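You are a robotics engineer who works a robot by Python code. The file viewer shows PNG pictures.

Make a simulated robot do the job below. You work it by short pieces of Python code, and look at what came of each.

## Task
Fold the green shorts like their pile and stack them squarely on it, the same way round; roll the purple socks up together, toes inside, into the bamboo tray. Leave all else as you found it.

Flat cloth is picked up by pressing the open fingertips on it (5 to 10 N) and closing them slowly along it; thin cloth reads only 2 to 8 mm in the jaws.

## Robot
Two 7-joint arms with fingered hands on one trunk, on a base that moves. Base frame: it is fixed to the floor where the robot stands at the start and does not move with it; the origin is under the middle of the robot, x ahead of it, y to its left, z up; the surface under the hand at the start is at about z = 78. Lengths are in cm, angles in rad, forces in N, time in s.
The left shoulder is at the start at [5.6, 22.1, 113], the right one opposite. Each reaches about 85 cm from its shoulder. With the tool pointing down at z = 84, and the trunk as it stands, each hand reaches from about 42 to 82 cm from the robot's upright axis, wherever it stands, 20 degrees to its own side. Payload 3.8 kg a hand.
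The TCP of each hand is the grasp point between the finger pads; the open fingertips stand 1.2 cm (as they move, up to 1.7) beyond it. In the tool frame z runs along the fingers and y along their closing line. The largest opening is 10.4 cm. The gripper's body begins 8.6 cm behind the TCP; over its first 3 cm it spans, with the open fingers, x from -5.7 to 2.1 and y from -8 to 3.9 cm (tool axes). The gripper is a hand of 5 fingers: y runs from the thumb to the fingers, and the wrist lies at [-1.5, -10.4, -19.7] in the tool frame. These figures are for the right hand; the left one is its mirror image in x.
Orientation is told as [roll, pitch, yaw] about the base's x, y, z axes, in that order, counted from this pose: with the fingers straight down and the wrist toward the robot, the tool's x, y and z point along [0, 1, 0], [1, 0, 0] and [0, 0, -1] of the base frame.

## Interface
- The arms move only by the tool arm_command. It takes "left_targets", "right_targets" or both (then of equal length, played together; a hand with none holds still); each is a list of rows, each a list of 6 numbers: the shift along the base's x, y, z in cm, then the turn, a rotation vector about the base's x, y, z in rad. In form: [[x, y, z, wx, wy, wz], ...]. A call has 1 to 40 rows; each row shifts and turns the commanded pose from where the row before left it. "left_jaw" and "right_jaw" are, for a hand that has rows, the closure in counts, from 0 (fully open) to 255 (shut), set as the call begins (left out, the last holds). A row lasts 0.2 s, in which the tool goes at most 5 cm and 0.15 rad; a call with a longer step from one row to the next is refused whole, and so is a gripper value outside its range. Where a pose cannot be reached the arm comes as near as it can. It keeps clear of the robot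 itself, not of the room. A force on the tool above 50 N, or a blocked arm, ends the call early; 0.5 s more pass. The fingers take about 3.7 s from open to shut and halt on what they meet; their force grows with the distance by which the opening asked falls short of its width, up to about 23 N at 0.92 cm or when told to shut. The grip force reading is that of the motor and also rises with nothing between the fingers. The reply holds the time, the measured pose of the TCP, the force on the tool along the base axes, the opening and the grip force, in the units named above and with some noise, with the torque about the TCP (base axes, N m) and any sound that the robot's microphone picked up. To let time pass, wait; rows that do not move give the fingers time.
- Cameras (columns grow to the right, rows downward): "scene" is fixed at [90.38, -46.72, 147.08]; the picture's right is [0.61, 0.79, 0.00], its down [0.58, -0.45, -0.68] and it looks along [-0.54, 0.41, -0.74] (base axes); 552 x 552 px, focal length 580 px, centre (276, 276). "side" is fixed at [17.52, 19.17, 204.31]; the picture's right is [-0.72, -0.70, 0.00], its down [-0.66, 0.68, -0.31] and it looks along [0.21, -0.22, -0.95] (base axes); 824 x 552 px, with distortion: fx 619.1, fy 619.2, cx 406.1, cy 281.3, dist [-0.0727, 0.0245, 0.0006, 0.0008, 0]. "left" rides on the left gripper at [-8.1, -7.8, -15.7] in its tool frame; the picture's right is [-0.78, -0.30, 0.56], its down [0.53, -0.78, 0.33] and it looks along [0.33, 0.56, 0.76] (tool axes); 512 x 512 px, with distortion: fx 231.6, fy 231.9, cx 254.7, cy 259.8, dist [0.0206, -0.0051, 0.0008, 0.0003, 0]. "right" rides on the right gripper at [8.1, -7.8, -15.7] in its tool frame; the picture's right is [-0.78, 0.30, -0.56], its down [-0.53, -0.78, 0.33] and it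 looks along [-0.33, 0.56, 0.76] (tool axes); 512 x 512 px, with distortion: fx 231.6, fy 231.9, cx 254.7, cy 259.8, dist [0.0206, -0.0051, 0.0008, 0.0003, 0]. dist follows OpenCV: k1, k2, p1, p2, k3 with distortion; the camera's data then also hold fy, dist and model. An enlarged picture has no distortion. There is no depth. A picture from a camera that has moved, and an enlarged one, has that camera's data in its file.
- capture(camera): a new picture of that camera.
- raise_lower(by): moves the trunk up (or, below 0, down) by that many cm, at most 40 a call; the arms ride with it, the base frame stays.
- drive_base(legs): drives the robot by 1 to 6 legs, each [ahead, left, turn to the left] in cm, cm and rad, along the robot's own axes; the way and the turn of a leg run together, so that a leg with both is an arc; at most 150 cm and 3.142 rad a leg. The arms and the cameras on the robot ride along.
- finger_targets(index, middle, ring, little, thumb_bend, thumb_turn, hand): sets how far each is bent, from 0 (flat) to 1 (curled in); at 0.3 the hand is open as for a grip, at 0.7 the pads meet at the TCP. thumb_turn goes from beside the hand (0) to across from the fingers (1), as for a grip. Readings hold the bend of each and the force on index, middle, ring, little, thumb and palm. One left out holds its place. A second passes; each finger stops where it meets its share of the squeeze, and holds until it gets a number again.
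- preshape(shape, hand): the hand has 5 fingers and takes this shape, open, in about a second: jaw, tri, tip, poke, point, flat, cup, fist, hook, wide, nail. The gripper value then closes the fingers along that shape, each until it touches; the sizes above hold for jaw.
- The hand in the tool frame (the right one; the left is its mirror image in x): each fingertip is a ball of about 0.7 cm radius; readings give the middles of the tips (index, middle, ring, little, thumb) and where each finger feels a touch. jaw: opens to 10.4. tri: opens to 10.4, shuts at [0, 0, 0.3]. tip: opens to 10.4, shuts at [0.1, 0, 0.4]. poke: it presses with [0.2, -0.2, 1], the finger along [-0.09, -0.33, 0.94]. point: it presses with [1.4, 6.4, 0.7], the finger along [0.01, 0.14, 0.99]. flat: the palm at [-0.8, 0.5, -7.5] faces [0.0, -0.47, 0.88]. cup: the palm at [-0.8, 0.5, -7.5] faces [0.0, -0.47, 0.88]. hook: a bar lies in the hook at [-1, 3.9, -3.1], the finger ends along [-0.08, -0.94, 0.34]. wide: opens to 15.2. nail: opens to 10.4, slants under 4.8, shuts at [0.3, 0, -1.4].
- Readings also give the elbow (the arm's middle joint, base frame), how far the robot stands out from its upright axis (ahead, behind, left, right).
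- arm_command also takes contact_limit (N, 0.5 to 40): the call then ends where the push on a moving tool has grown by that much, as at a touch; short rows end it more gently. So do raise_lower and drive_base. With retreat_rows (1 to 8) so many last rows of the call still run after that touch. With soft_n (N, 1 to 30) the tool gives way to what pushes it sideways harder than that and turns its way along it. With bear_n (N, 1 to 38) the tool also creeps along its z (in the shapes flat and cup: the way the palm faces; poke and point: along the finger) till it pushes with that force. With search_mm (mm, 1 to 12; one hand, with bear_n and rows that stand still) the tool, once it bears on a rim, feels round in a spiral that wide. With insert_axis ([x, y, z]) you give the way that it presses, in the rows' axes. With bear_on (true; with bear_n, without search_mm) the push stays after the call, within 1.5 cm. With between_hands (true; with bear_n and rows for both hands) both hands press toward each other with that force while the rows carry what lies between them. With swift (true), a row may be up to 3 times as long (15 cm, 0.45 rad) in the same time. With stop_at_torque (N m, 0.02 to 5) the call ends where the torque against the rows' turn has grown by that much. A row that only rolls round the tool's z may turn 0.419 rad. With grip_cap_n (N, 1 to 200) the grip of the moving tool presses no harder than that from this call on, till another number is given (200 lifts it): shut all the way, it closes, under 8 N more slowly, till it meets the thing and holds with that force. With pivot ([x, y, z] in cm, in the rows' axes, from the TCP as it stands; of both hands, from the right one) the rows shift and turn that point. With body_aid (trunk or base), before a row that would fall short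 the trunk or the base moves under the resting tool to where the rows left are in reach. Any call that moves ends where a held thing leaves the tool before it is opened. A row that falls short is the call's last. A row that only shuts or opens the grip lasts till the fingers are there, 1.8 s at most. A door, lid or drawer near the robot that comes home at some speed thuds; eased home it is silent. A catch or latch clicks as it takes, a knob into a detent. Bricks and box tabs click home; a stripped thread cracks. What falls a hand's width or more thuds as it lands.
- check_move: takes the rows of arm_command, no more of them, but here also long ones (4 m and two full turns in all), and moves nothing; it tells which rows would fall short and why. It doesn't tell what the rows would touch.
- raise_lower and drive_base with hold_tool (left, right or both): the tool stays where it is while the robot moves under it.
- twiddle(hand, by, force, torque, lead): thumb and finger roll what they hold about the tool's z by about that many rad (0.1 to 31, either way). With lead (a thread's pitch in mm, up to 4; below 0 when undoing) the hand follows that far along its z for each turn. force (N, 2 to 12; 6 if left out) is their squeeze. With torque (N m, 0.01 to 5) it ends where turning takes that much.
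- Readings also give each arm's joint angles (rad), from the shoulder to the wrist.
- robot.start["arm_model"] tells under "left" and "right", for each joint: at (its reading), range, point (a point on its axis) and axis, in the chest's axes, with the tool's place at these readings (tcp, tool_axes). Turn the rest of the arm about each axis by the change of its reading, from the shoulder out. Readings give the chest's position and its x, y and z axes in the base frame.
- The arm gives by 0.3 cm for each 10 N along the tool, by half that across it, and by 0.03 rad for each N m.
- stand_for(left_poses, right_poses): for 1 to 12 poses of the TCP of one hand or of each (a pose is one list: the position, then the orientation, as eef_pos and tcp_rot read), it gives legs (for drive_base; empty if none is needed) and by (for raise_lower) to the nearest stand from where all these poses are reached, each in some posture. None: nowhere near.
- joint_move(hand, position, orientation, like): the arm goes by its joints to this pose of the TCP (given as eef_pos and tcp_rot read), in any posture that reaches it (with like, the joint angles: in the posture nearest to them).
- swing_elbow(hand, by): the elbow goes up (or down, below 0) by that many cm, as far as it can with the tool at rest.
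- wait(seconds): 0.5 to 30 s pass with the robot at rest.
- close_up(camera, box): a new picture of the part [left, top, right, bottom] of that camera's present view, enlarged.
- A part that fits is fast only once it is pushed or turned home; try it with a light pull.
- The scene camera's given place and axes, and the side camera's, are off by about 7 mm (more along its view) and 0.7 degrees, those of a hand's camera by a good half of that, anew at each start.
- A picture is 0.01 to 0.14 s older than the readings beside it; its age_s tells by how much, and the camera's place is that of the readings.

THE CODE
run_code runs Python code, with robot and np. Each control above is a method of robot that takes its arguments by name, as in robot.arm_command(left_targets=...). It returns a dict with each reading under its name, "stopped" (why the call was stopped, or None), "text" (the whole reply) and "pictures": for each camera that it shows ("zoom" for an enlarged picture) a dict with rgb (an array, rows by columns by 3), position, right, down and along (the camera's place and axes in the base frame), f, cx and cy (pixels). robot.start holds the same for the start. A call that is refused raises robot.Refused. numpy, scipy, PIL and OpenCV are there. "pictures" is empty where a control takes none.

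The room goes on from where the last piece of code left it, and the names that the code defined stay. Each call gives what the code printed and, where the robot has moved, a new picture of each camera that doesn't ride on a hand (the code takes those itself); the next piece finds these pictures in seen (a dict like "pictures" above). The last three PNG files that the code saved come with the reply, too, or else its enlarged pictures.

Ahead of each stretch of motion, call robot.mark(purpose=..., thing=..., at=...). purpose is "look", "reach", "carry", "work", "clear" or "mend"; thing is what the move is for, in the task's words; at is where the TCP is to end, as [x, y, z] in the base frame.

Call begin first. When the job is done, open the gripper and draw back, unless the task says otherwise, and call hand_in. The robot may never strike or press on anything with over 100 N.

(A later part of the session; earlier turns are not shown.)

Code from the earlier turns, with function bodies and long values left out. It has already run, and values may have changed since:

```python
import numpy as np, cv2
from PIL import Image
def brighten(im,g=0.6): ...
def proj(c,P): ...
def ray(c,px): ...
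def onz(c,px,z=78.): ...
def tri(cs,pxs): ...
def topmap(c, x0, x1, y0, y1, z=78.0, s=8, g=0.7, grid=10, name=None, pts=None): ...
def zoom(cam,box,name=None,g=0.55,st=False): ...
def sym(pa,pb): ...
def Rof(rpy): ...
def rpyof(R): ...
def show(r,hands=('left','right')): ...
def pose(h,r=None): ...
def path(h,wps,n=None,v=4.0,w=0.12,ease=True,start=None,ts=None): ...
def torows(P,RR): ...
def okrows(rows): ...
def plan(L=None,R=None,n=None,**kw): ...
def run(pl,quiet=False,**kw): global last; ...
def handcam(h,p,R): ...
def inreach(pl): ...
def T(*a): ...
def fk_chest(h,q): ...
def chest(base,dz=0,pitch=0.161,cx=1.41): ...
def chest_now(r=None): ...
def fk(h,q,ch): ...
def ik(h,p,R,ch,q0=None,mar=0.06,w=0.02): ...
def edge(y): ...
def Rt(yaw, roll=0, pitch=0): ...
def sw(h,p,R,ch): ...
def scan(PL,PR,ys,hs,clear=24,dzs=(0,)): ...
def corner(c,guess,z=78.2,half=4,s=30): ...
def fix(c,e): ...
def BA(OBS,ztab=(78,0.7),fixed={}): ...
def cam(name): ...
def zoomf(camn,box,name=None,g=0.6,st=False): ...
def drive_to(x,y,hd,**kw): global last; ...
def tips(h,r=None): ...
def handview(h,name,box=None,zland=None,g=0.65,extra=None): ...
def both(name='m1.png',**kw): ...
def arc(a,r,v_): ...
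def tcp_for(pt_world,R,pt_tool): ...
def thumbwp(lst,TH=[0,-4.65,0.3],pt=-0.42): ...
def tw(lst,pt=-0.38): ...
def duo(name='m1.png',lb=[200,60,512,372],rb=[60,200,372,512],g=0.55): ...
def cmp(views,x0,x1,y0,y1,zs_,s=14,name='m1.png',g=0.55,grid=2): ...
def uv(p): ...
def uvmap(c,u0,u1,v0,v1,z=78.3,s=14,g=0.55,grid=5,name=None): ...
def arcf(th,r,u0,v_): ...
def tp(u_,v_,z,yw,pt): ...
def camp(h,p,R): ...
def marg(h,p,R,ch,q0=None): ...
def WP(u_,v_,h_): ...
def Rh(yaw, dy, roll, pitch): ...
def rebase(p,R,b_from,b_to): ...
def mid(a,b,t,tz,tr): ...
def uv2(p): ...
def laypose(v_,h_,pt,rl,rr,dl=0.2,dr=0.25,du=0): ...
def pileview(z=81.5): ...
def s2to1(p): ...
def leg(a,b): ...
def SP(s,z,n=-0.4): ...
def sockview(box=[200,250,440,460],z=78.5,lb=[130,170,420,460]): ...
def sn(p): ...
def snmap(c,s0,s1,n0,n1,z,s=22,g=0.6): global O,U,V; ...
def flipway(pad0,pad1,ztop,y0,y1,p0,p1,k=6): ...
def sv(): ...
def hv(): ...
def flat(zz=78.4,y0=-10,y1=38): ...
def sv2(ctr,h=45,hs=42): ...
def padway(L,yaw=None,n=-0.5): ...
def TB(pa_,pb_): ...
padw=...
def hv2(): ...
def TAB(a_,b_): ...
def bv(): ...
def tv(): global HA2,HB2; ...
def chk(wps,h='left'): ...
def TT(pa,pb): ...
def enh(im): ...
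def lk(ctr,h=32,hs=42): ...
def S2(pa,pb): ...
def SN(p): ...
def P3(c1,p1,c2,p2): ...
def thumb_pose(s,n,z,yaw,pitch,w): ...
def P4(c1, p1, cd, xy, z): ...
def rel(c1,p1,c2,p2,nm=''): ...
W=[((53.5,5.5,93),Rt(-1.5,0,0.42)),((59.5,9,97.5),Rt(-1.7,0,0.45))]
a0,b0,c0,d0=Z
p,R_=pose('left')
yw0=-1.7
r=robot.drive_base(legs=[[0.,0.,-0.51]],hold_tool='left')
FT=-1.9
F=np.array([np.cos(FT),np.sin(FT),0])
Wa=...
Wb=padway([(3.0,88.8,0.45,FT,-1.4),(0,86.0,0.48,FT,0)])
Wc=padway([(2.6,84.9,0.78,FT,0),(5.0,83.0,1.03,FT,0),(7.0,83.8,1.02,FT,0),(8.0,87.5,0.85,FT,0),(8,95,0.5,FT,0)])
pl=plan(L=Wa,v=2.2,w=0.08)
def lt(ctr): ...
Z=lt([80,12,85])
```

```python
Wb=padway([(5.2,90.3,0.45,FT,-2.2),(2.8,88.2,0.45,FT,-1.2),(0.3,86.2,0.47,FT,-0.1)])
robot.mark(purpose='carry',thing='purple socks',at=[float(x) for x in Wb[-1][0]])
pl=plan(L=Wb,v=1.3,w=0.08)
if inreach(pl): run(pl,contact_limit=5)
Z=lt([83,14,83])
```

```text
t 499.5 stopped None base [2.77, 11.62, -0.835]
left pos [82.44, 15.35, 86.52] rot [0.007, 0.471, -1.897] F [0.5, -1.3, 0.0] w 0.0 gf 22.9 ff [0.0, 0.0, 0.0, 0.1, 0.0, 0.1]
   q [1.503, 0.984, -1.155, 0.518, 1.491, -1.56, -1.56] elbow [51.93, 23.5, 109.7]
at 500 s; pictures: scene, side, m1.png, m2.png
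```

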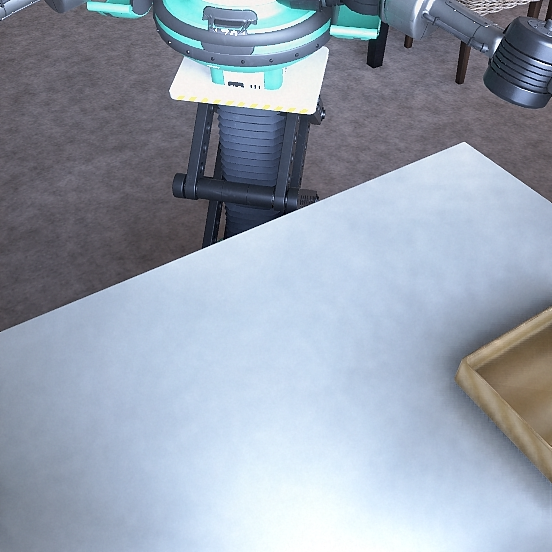

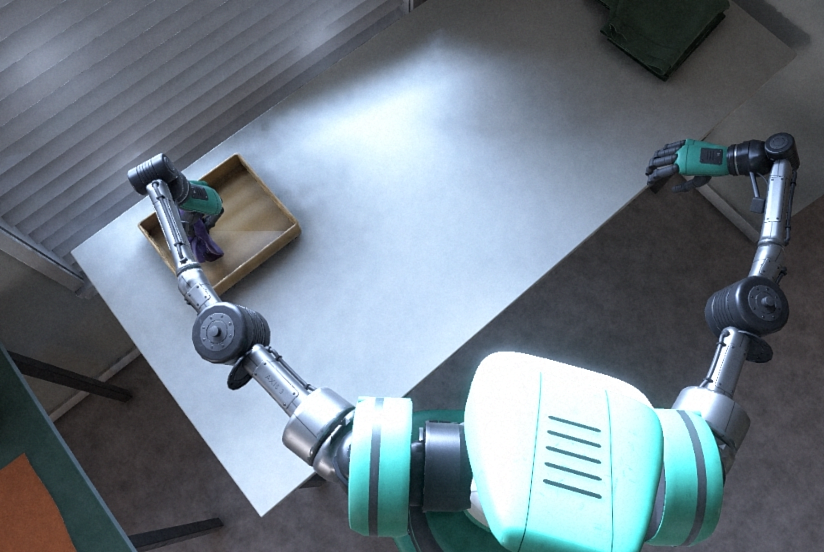

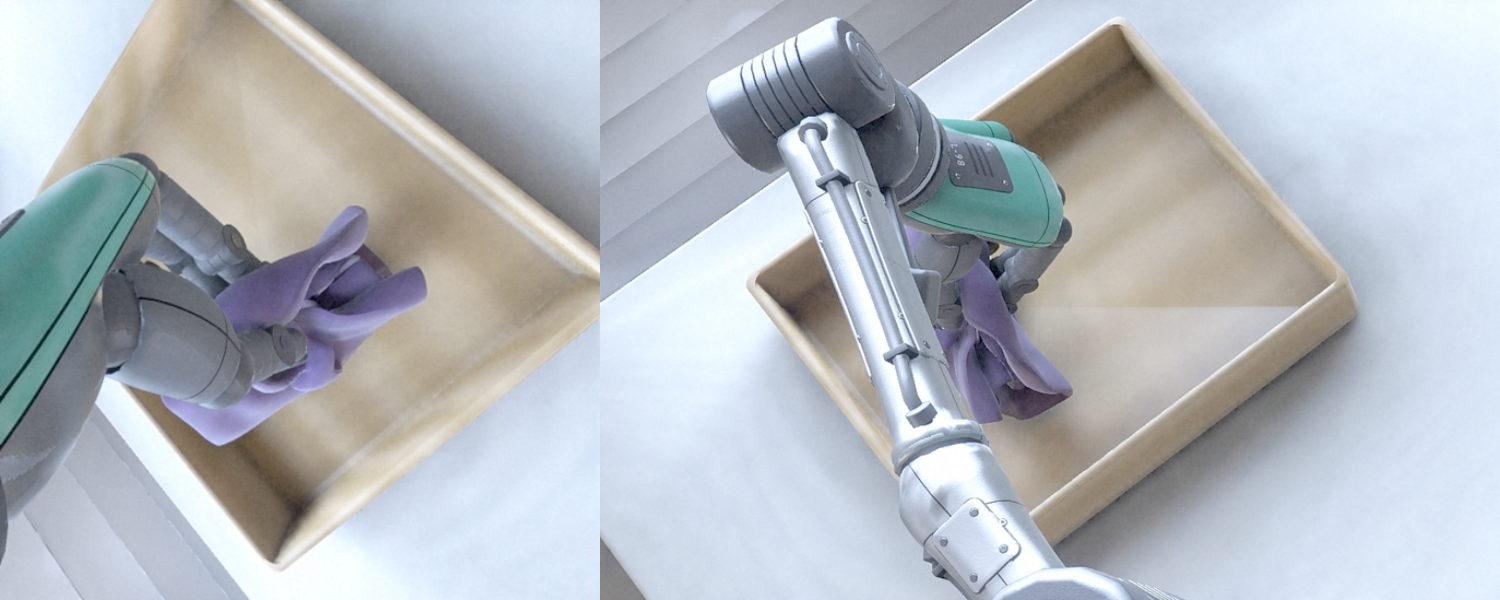

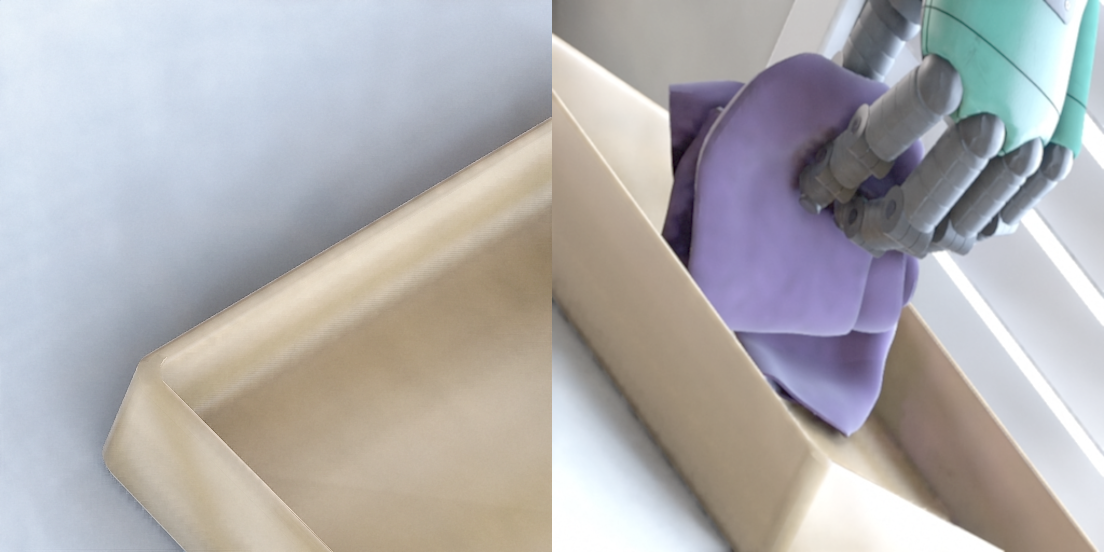

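```python
Wc=padway([(1.2,85.2,0.6,FT,0.1),(3.2,84.3,0.82,FT,0.3),(5.2,83.1,1.03,FT,0.5)])
robot.mark(purpose='carry',thing='purple socks',at=[float(x) for x in Wc[-1][0]])
pl=plan(L=Wc,v=1.2,w=0.09)
if inreach(pl): run(pl,contact_limit=5)
Z=lt([82,12,83])
```

```text
t 503.1 stopped None base [2.77, 11.62, -0.835]
left pos [81.3, 10.3, 83.29] rot [-0.011, 1.033, -1.906] F [1.9, -1.6, 1.9] w 0.0 gf 23.2 ff [0.0, 0.0, 0.0, 0.1, 0.0, 0.1]
   q [1.497, 0.696, -1.396, 0.49, 1.098, -1.545, -1.246] elbow [50.98, 15.21, 107.58]
at 504 s; pictures: scene, side, m1.png, m2.png
```

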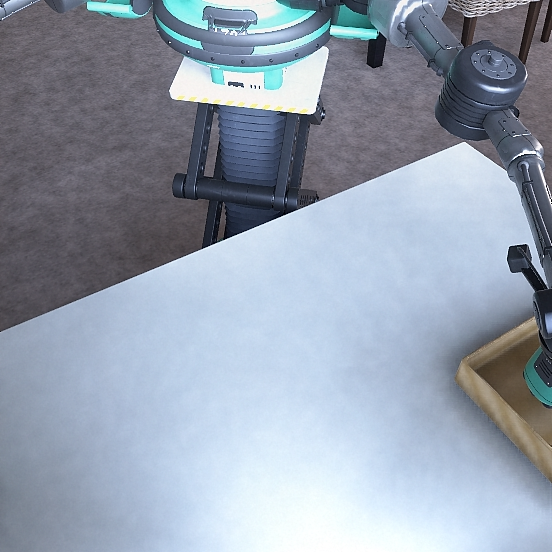

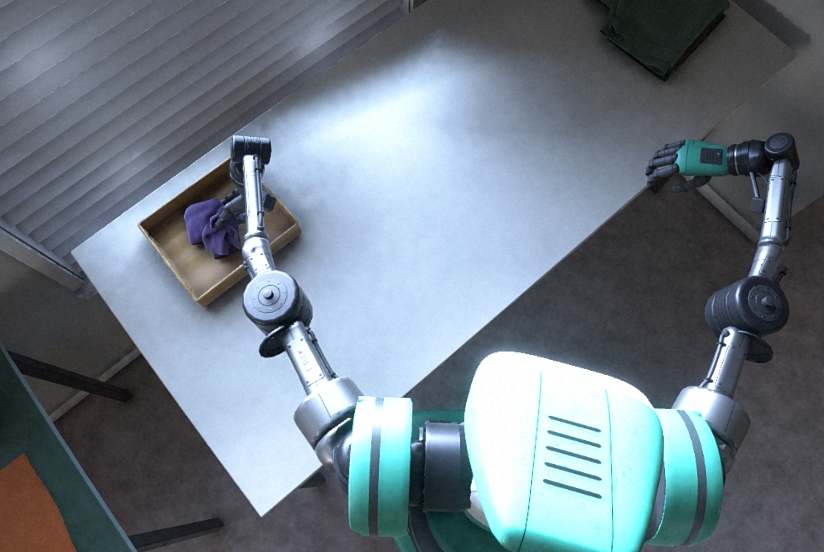

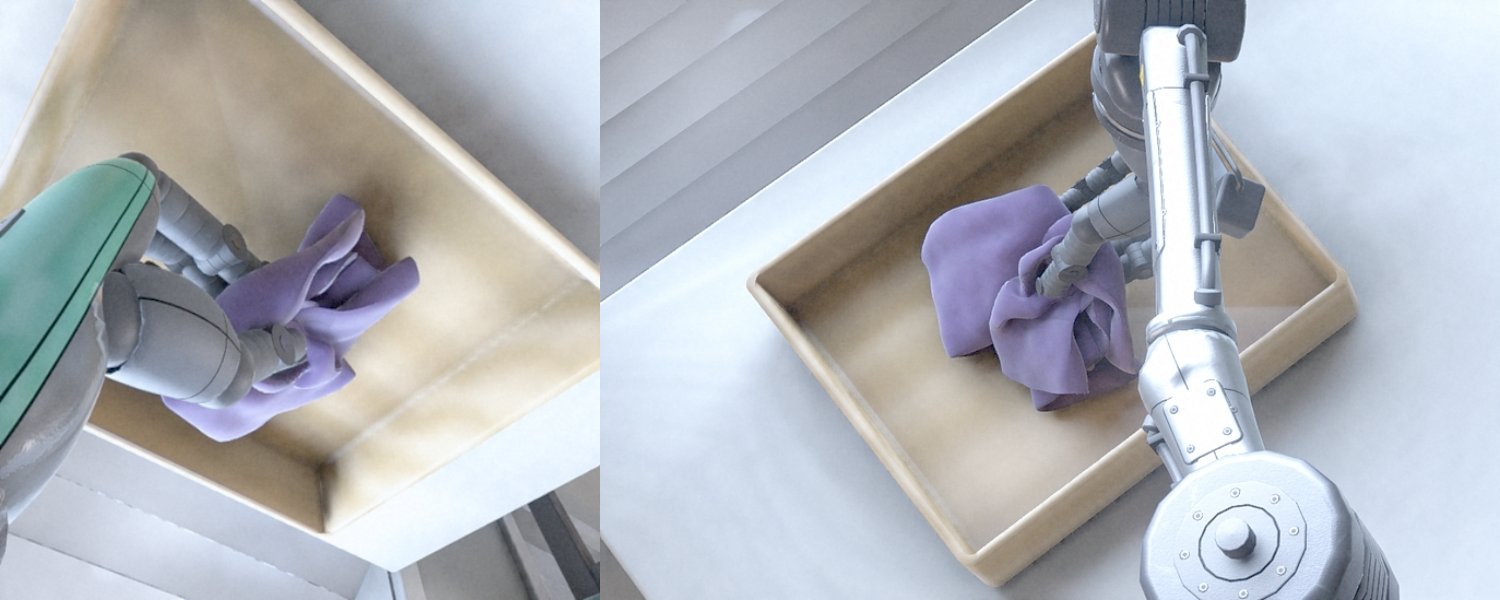

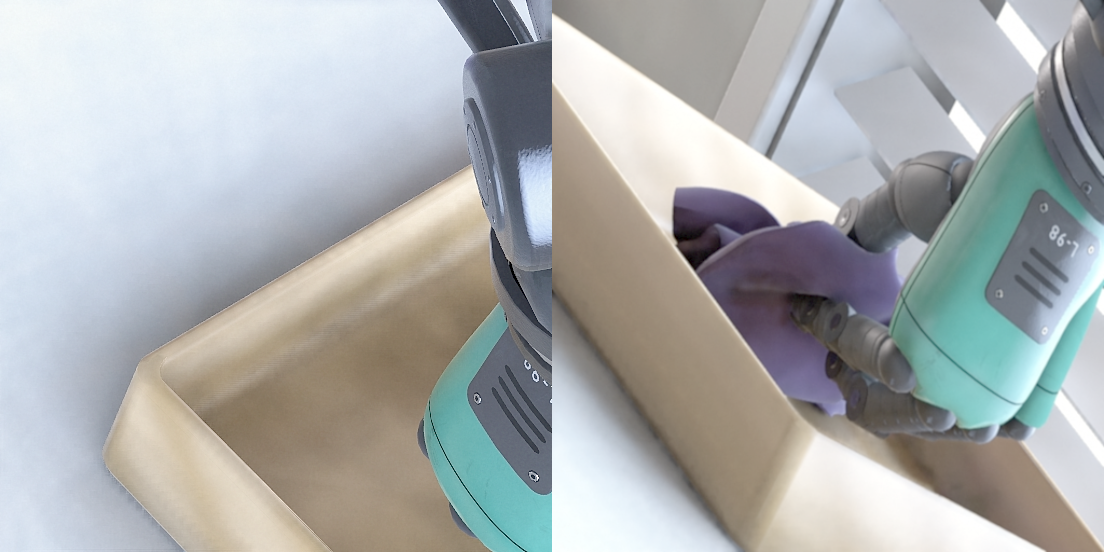

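```python
p,R_=pose('left')
robot.mark(purpose='clear',thing='purple socks',at=[float(x) for x in p+F*3.6+[0,0,4.5]])
pl=plan(L=[(p+F*0.6+[0,0,-0.35],Rt(FT,0,1.05))],n=2,ease=False)
if inreach(pl): run(pl,quiet=True)
rows=[list(np.r_[F*0.2+[0,0,0.13],0,0,0])]*3
r=robot.arm_command(left_targets=[[float(x) for x in r_] for r_ in rows],left_jaw=195); last=r; show(r,['left'])
p,R_=pose('left')
pl=plan(L=[(p+F*1.7+[0,0,0.9],Rt(FT,0,1.0)),(p+F*2.7+[0,0,4.4],Rt(FT,0,0.82))],v=1.3,w=0.1)
if inreach(pl): run(pl)
Z=lt([82,12,83])
```

```text
t 505.9 stopped None base [2.77, 11.62, -0.835]
left pos [80.89, 9.25, 83.28] rot [0.0, 1.049, -1.904] F [1.3, -1.8, 1.6] w 2.67 gf 1.3 ff [0.0, 0.0, 0.0, 0.0, 0.0, 0.0]
   q [1.496, 0.682, -1.401, 0.508, 1.082, -1.553, -1.22] elbow [50.91, 14.81, 107.5]
t 507.9 stopped None base [2.77, 11.62, -0.835]
left pos [80.03, 6.61, 87.74] rot [0.003, 0.819, -1.897] F [1.1, -1.5, 1.7] w 1.71 gf 0.6 ff [0.1, 0.1, 0.0, 0.0, 0.0, 0.0]
   q [1.583, 0.796, -1.36, 0.658, 1.262, -1.609, -1.215] elbow [51.81, 17.79, 109.99]
at 508 s; pictures: scene, side, m1.png, m2.png
```

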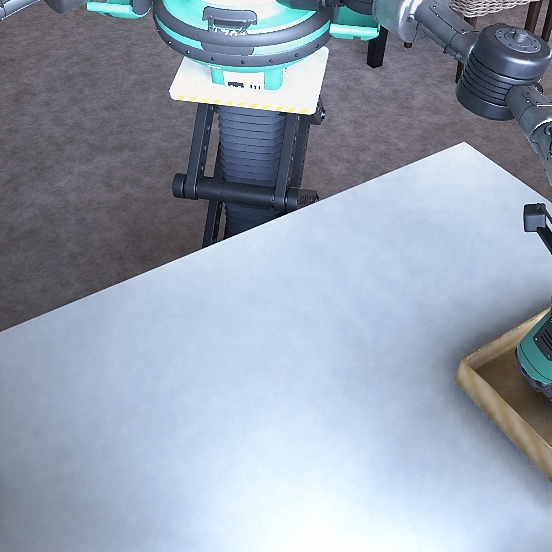

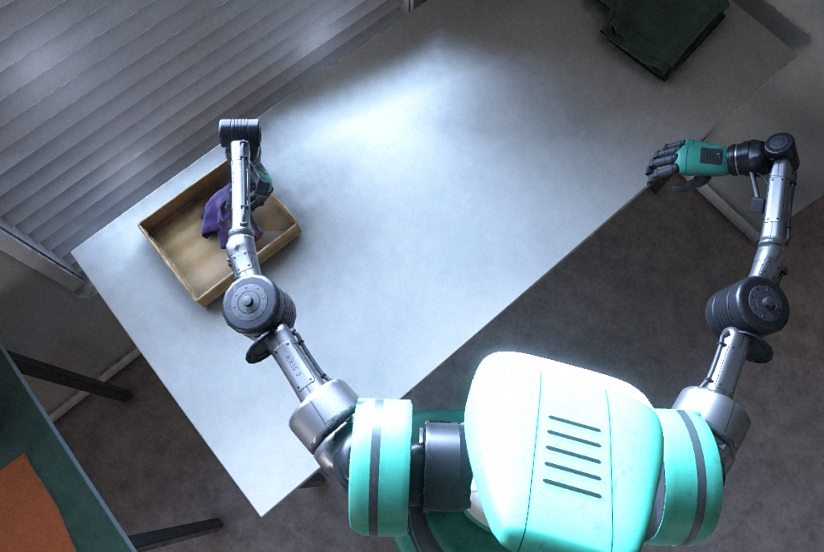

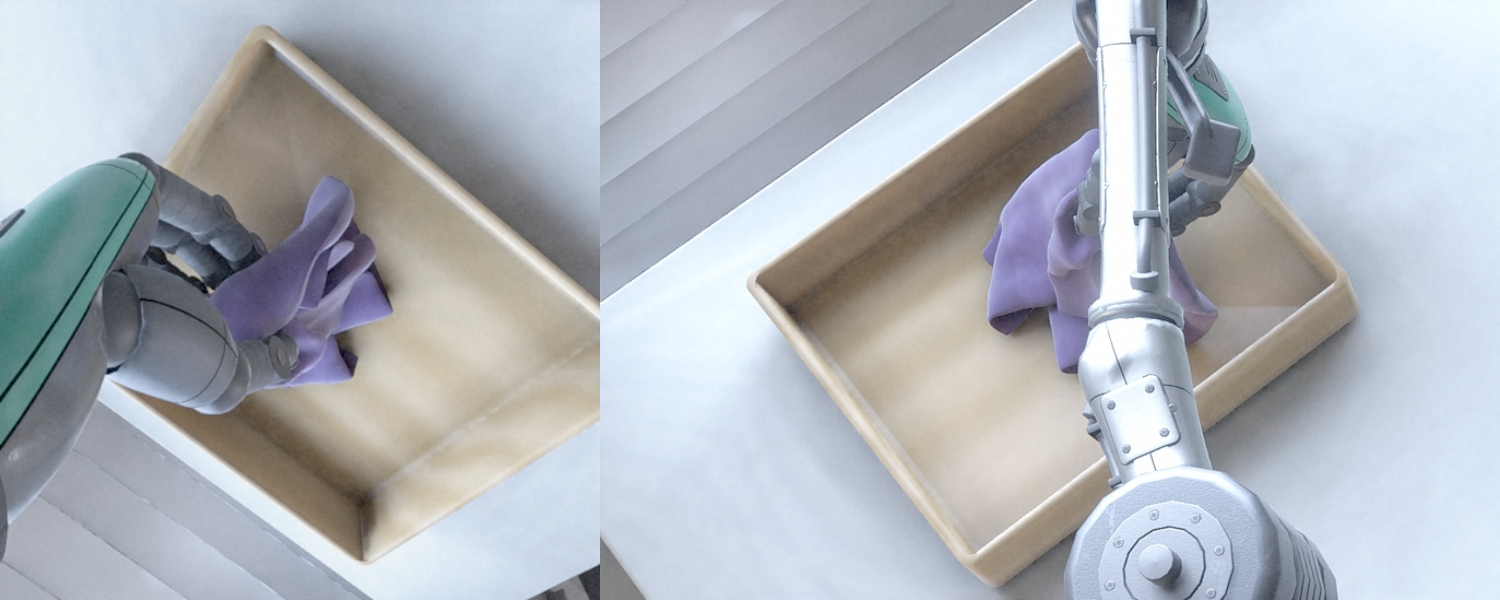

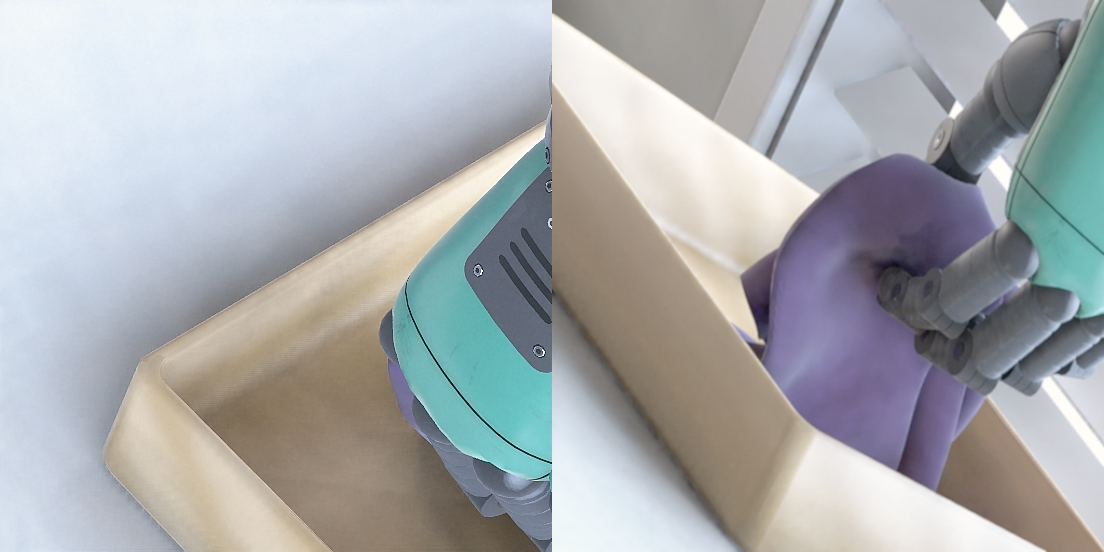

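```python
Lf=cam('left'); c=zoomf('left',[210,205,360,355])
Rf=cam('right'); u=proj(Rf,np.array([80,8,84.])); b=zoomf('right',[u[0]-28,u[1]-28,u[0]+28,u[1]+28])
Image.fromarray(np.hstack([cv2.resize(brighten(c['rgb'],0.45),(700,700)),cv2.resize(brighten(b['rgb'],0.45),(700,700))])).save('m1.png')
d=zoomf('side',[175,170,295,260]); Image.fromarray(brighten(d['rgb'],0.45)).save('m2.png')
for t in tips('left'): print(SN(t))
```

```text
[79.2  5.8 86. ] s 10.5 n -0.0
[80.8  5.4 86.2] s 10.3 n 1.6
[82.3  5.  86.9] s 10.2 n 3.2
[83.5  3.5 87.5] s 11.2 n 4.7
[80.5  7.8 88.7] s 8.2 n 0.5
at 508 s; pictures: m1.png, m2.png
```

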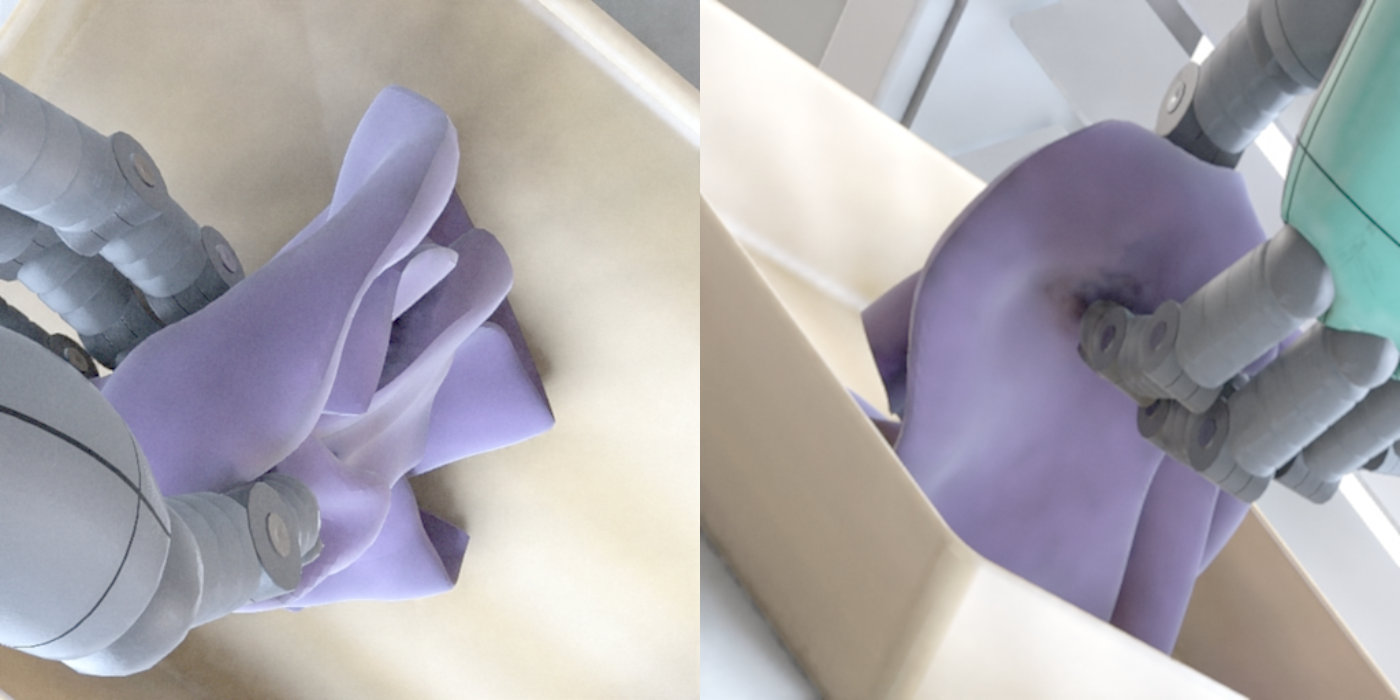

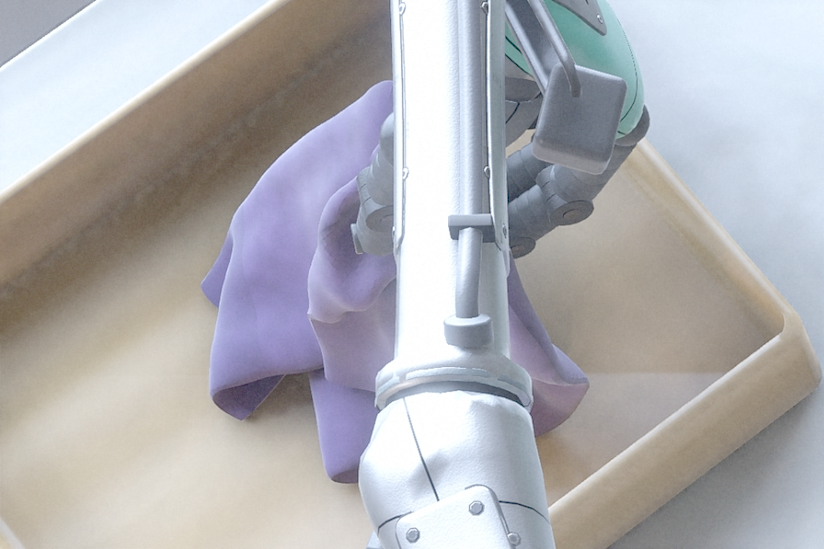

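```python
def PX(c1,p1,s1,c2,p2,s2,nm=''):
    p,e=T(c1,np.array(p1,float)*c1['rgb'].shape[1]/s1,c2,np.array(p2,float)*c2['rgb'].shape[1]/s2); print(nm,SN(p),e)
PX(c,(553,425),700,d,(335,482),824,'nose corner')
PX(c,(452,590),700,d,(213,400),824,'B fold corner')
PX(c,(468,538),700,d,(246,418),824,'B cuff corner')
PX(c,(395,88),700,d,(588,382),824,'A top corner')
PX(c,(413,473),700,d,(310,374),824,'crossing')
PX(c,(485,230),700,b,(862-700,315),700,'A cuff corner')
PX(c,(510,285),700,b,(893-700,412),700,'A cuff low corner')
PX(c,(490,325),700,b,(848-700,388),700,'core top corner?')
for zz in (79,80.5,82,83.5): print(zz,SN(onz(c,np.array((490,325.))*c['rgb'].shape[1]/700,zz)))
```

```text
nose corner [78.2 13.7 80.9] s 3.3 n -3.5 [[2.0, -7.0], [-6.0, -4.0]]
B fold corner [83.4 14.7 81.2] s 0.7 n 1.1 [[2.0, -2.0], [-2.0, -2.0]]
B cuff corner [82.2 14.3 80.7] s 1.5 n 0.1 [[1.0, -1.0], [-1.0, -1.0]]
A top corner [73.5  5.5 83.6] s 12.6 n -5.3 [[-4.0, -14.0], [-11.0, 1.0]]
crossing [81.1 11.7 82. ] s 4.3 n -0.1 [[-1.0, 2.0], [2.0, 1.0]]
A cuff corner [75.2  9.4 82.2] s 8.4 n -5.0 [[5.0, -1.0], [4.0, 4.0]]
A cuff low corner [77.  10.3 80.6] s 6.9 n -3.6 [[-29.0, 2.0], [-21.0, -20.0]]
core top corner? [77.6 11.4 80. ] s 5.7 n -3.3 [[-1.0, 0.0], [-0.0, -0.0]]
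79 [77.9 11.7 79. ] s 5.3 n -3.1
80.5 [77.5 11.2 80.5] s 5.9 n -3.4
82 [77.  10.8 82. ] s 6.5 n -3.7
83.5 [76.6 10.3 83.5] s 7.1 n -3.9
at 508 s; pictures: none, as the robot has not moved
```

```python
W=padway([(8.6,85.6,0.9,FT,0.4),(7.9,83.6,0.97,FT,0.3)])
robot.mark(purpose='mend',thing='purple socks',at=[float(x) for x in W[-1][0]])
pl=plan(L=W,v=1.0,w=0.08)
if inreach(pl): run(pl,contact_limit=5)
Z=lt([81,10,83])
```

```text
t 510.2 stopped None base [2.77, 11.62, -0.835]
left pos [80.24, 7.9, 83.82] rot [-0.003, 0.969, -1.901] F [1.3, -1.4, 1.6] w 1.32 gf 0.0 ff [0.1, 0.0, 0.1, 0.0, 0.0, 0.0]
   q [1.52, 0.721, -1.417, 0.574, 1.171, -1.559, -1.197] elbow [51.21, 15.82, 108.1]
at 512 s; pictures: scene, side, m1.png, m2.png
```

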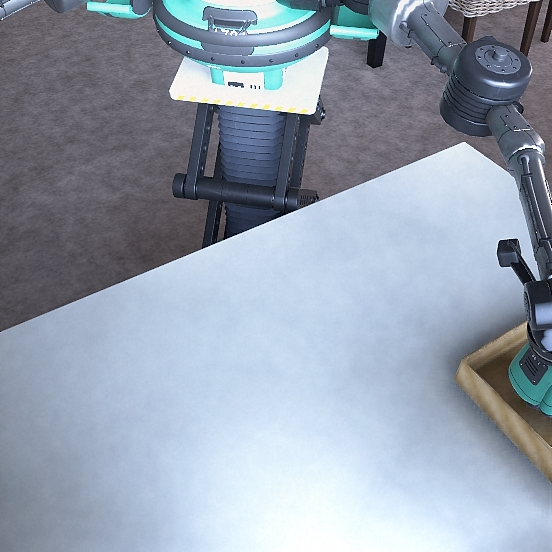

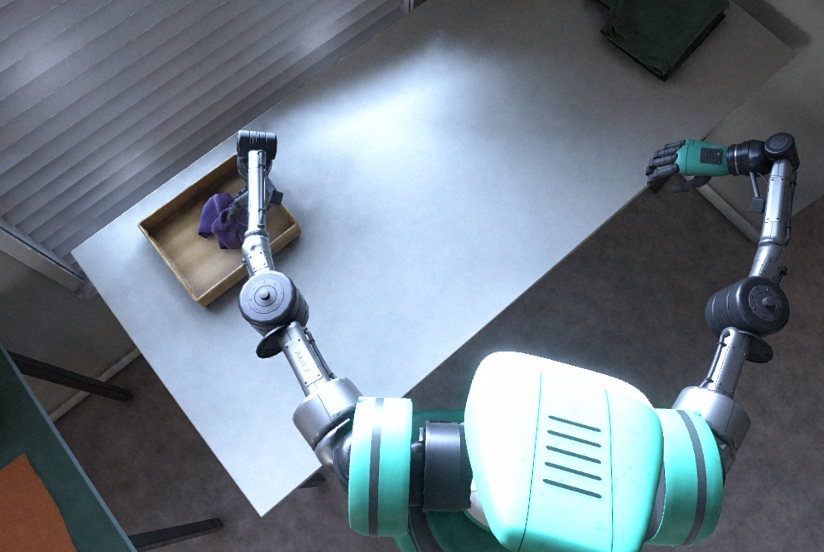

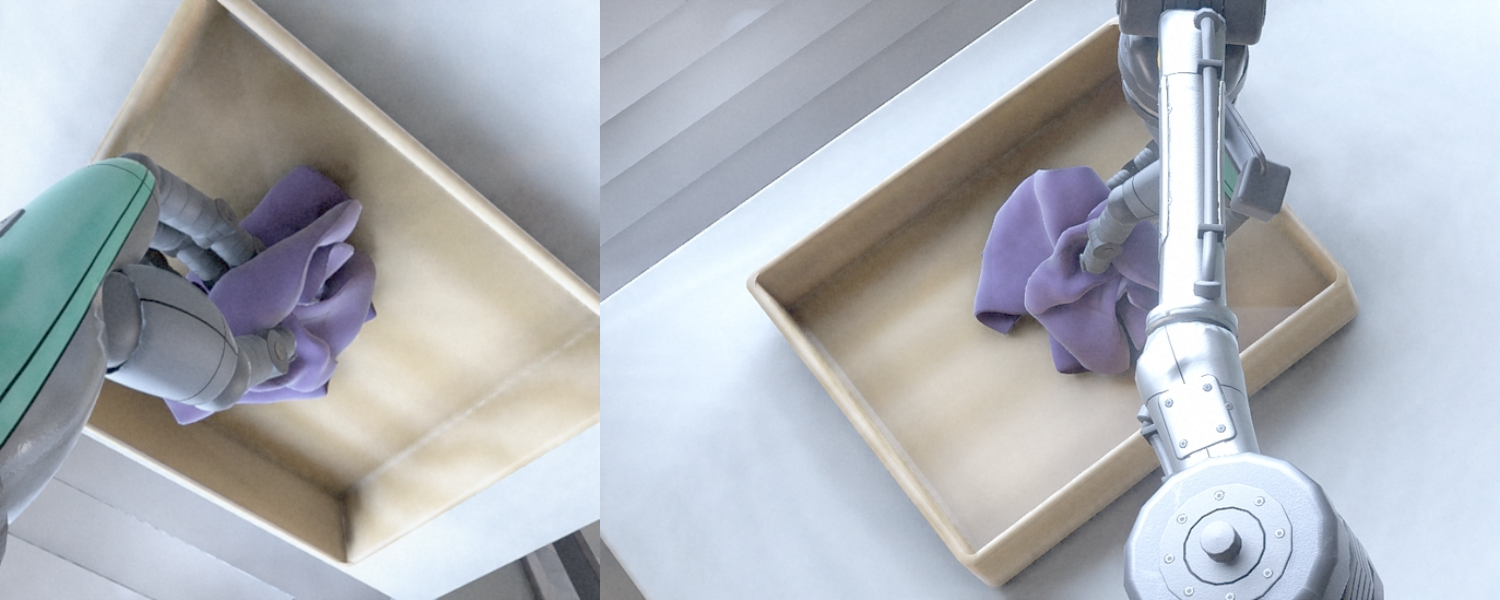

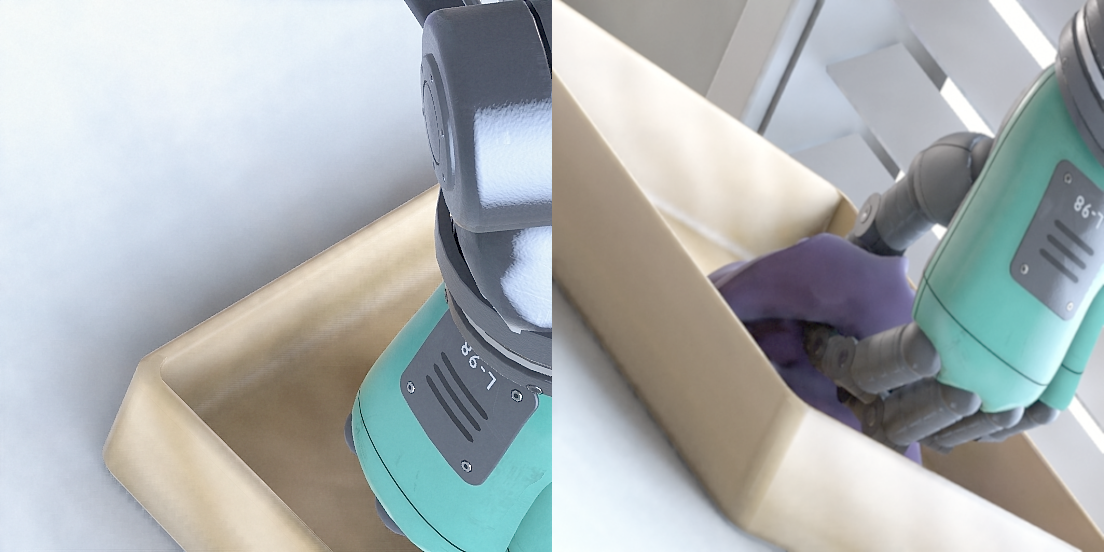

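```python
p,R_=pose('left')
robot.mark(purpose='clear',thing='purple socks',at=[float(x) for x in p+F*2.6+[0,0,7]])
pl=plan(L=[(p+F*0.8+[0,0,1.1],Rt(FT,0,0.82))],n=6,ease=False)
if inreach(pl): run(pl,left_jaw=125)
for t in tips('left'): print(SN(t))
Z=lt([81,10,83])
```

```text
t 513.8 stopped None base [2.77, 11.62, -0.835]
left pos [80.04, 7.1, 84.85] rot [-0.004, 0.819, -1.902] F [1.1, -1.5, 1.4] w 5.27 gf 0.0 ff [0.0, 0.1, 0.0, 0.0, 0.0, 0.0]
   q [1.525, 0.787, -1.337, 0.634, 1.255, -1.562, -1.227] elbow [51.58, 17.7, 108.7]
[78.9  5.4 82.1] s 11.0 n -0.1
[80.4  4.8 82.1] s 11.0 n 1.4
[81.8  4.1 82.4] s 11.2 n 3.0
[83.   2.6 83. ] s 12.2 n 4.6
[80.9  9.5 87.2] s 6.4 n 0.4
at 514 s; pictures: scene, side, m1.png, m2.png
```

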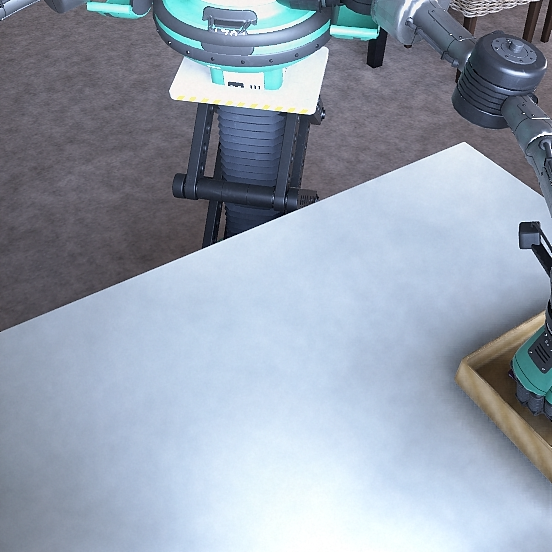

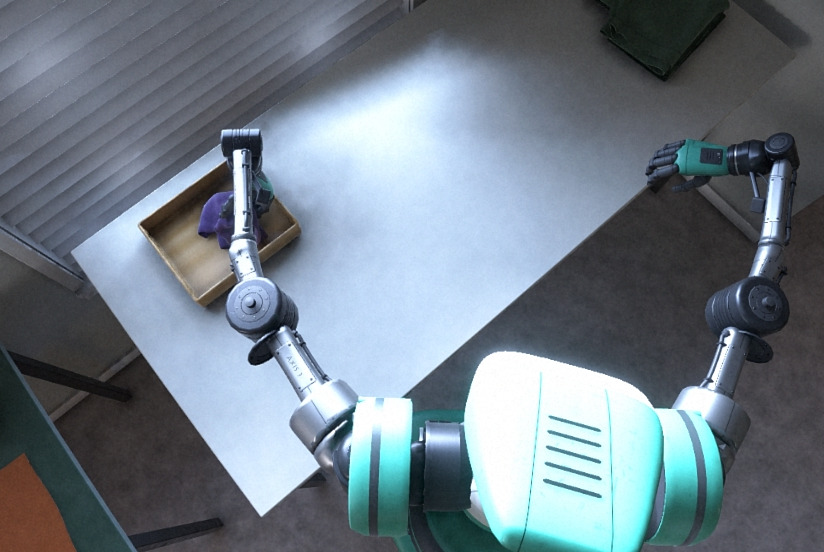

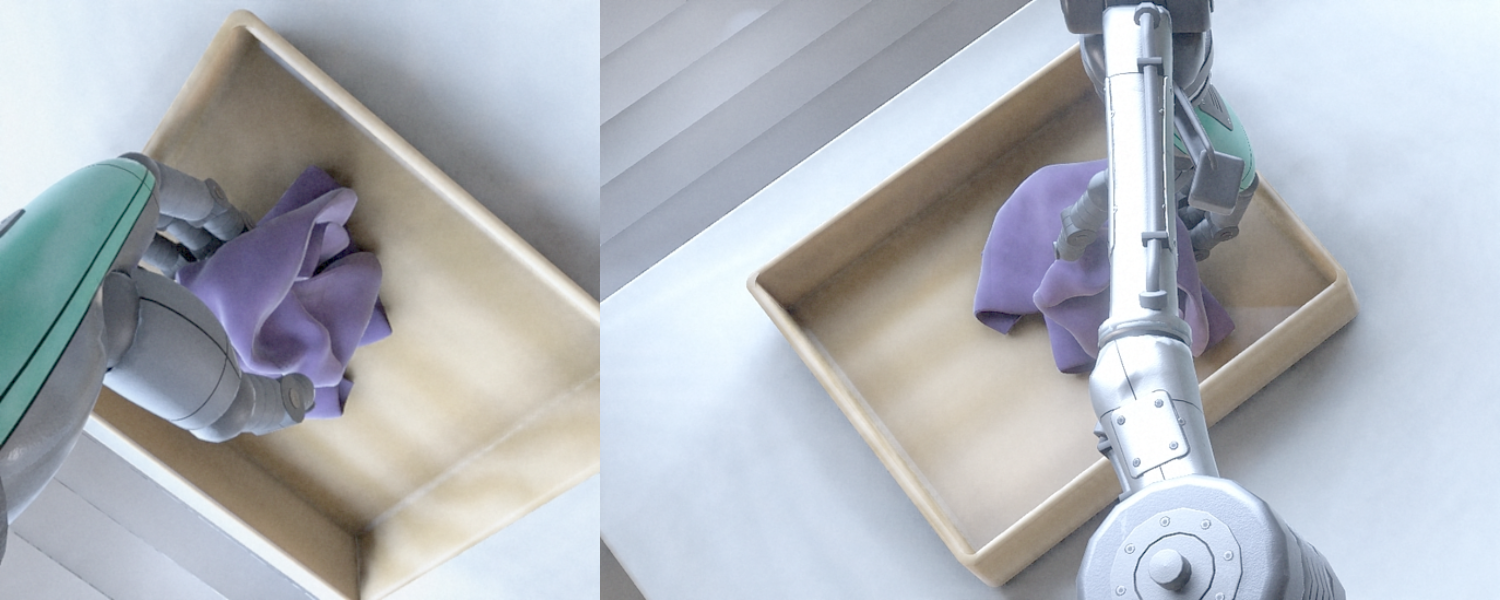

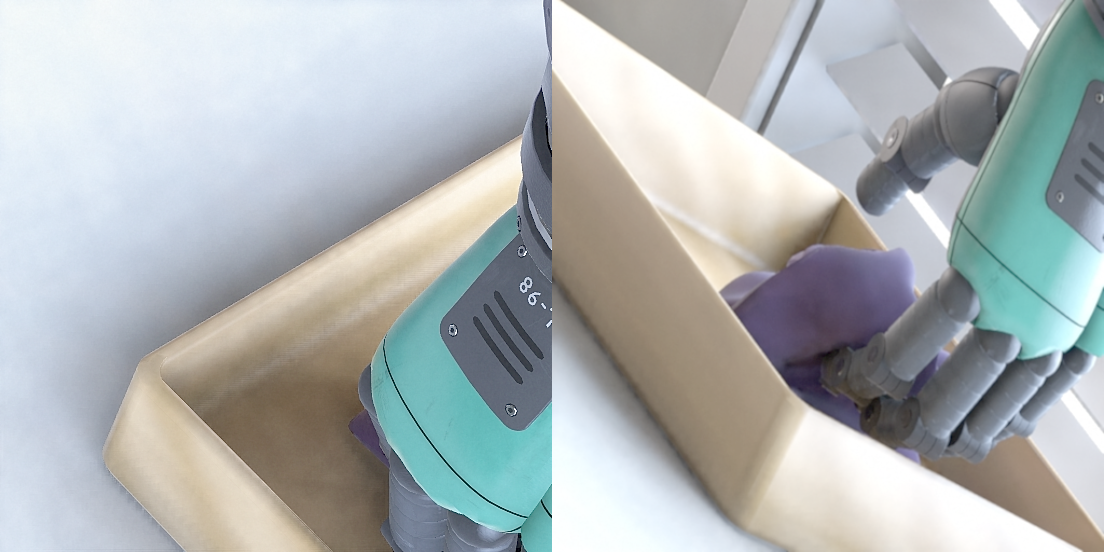

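```python
p,R_=pose('left')
pl=plan(L=[(p+F*1.3+[0,0,1.5],Rt(FT,0,0.58)),(p+F*2.3+[0,0,4.5],Rt(FT,0,0.45)),(p+F*2.3+[-1,0,8.0],Rt(FT,0,0.35))],v=1.3,w=0.09)
if inreach(pl): run(pl,contact_limit=5)
Z=lt([81,10,83])
Lf=cam('left'); u=proj(Lf,np.array([80.5,10,81.])); u=np.clip(u,85,427); c=zoomf('left',[u[0]-85,u[1]-85,u[0]+85,u[1]+85])
Image.fromarray(cv2.resize(brighten(c['rgb'],0.5),(768,768))).save('m3.png')
```

```text
t 518.1 stopped None base [2.77, 11.62, -0.835]
left pos [78.29, 4.93, 92.86] rot [0.003, 0.351, -1.902] F [0.4, -1.0, 0.4] w 5.27 gf 0.1 ff [0.0, 0.0, 0.1, 0.0, 0.0, 0.0]
   q [1.574, 0.981, -1.136, 0.785, 1.576, -1.632, -1.276] elbow [52.12, 23.31, 111.0]
at 518 s; pictures: scene, side, m1.png, m2.png, m3.png
```

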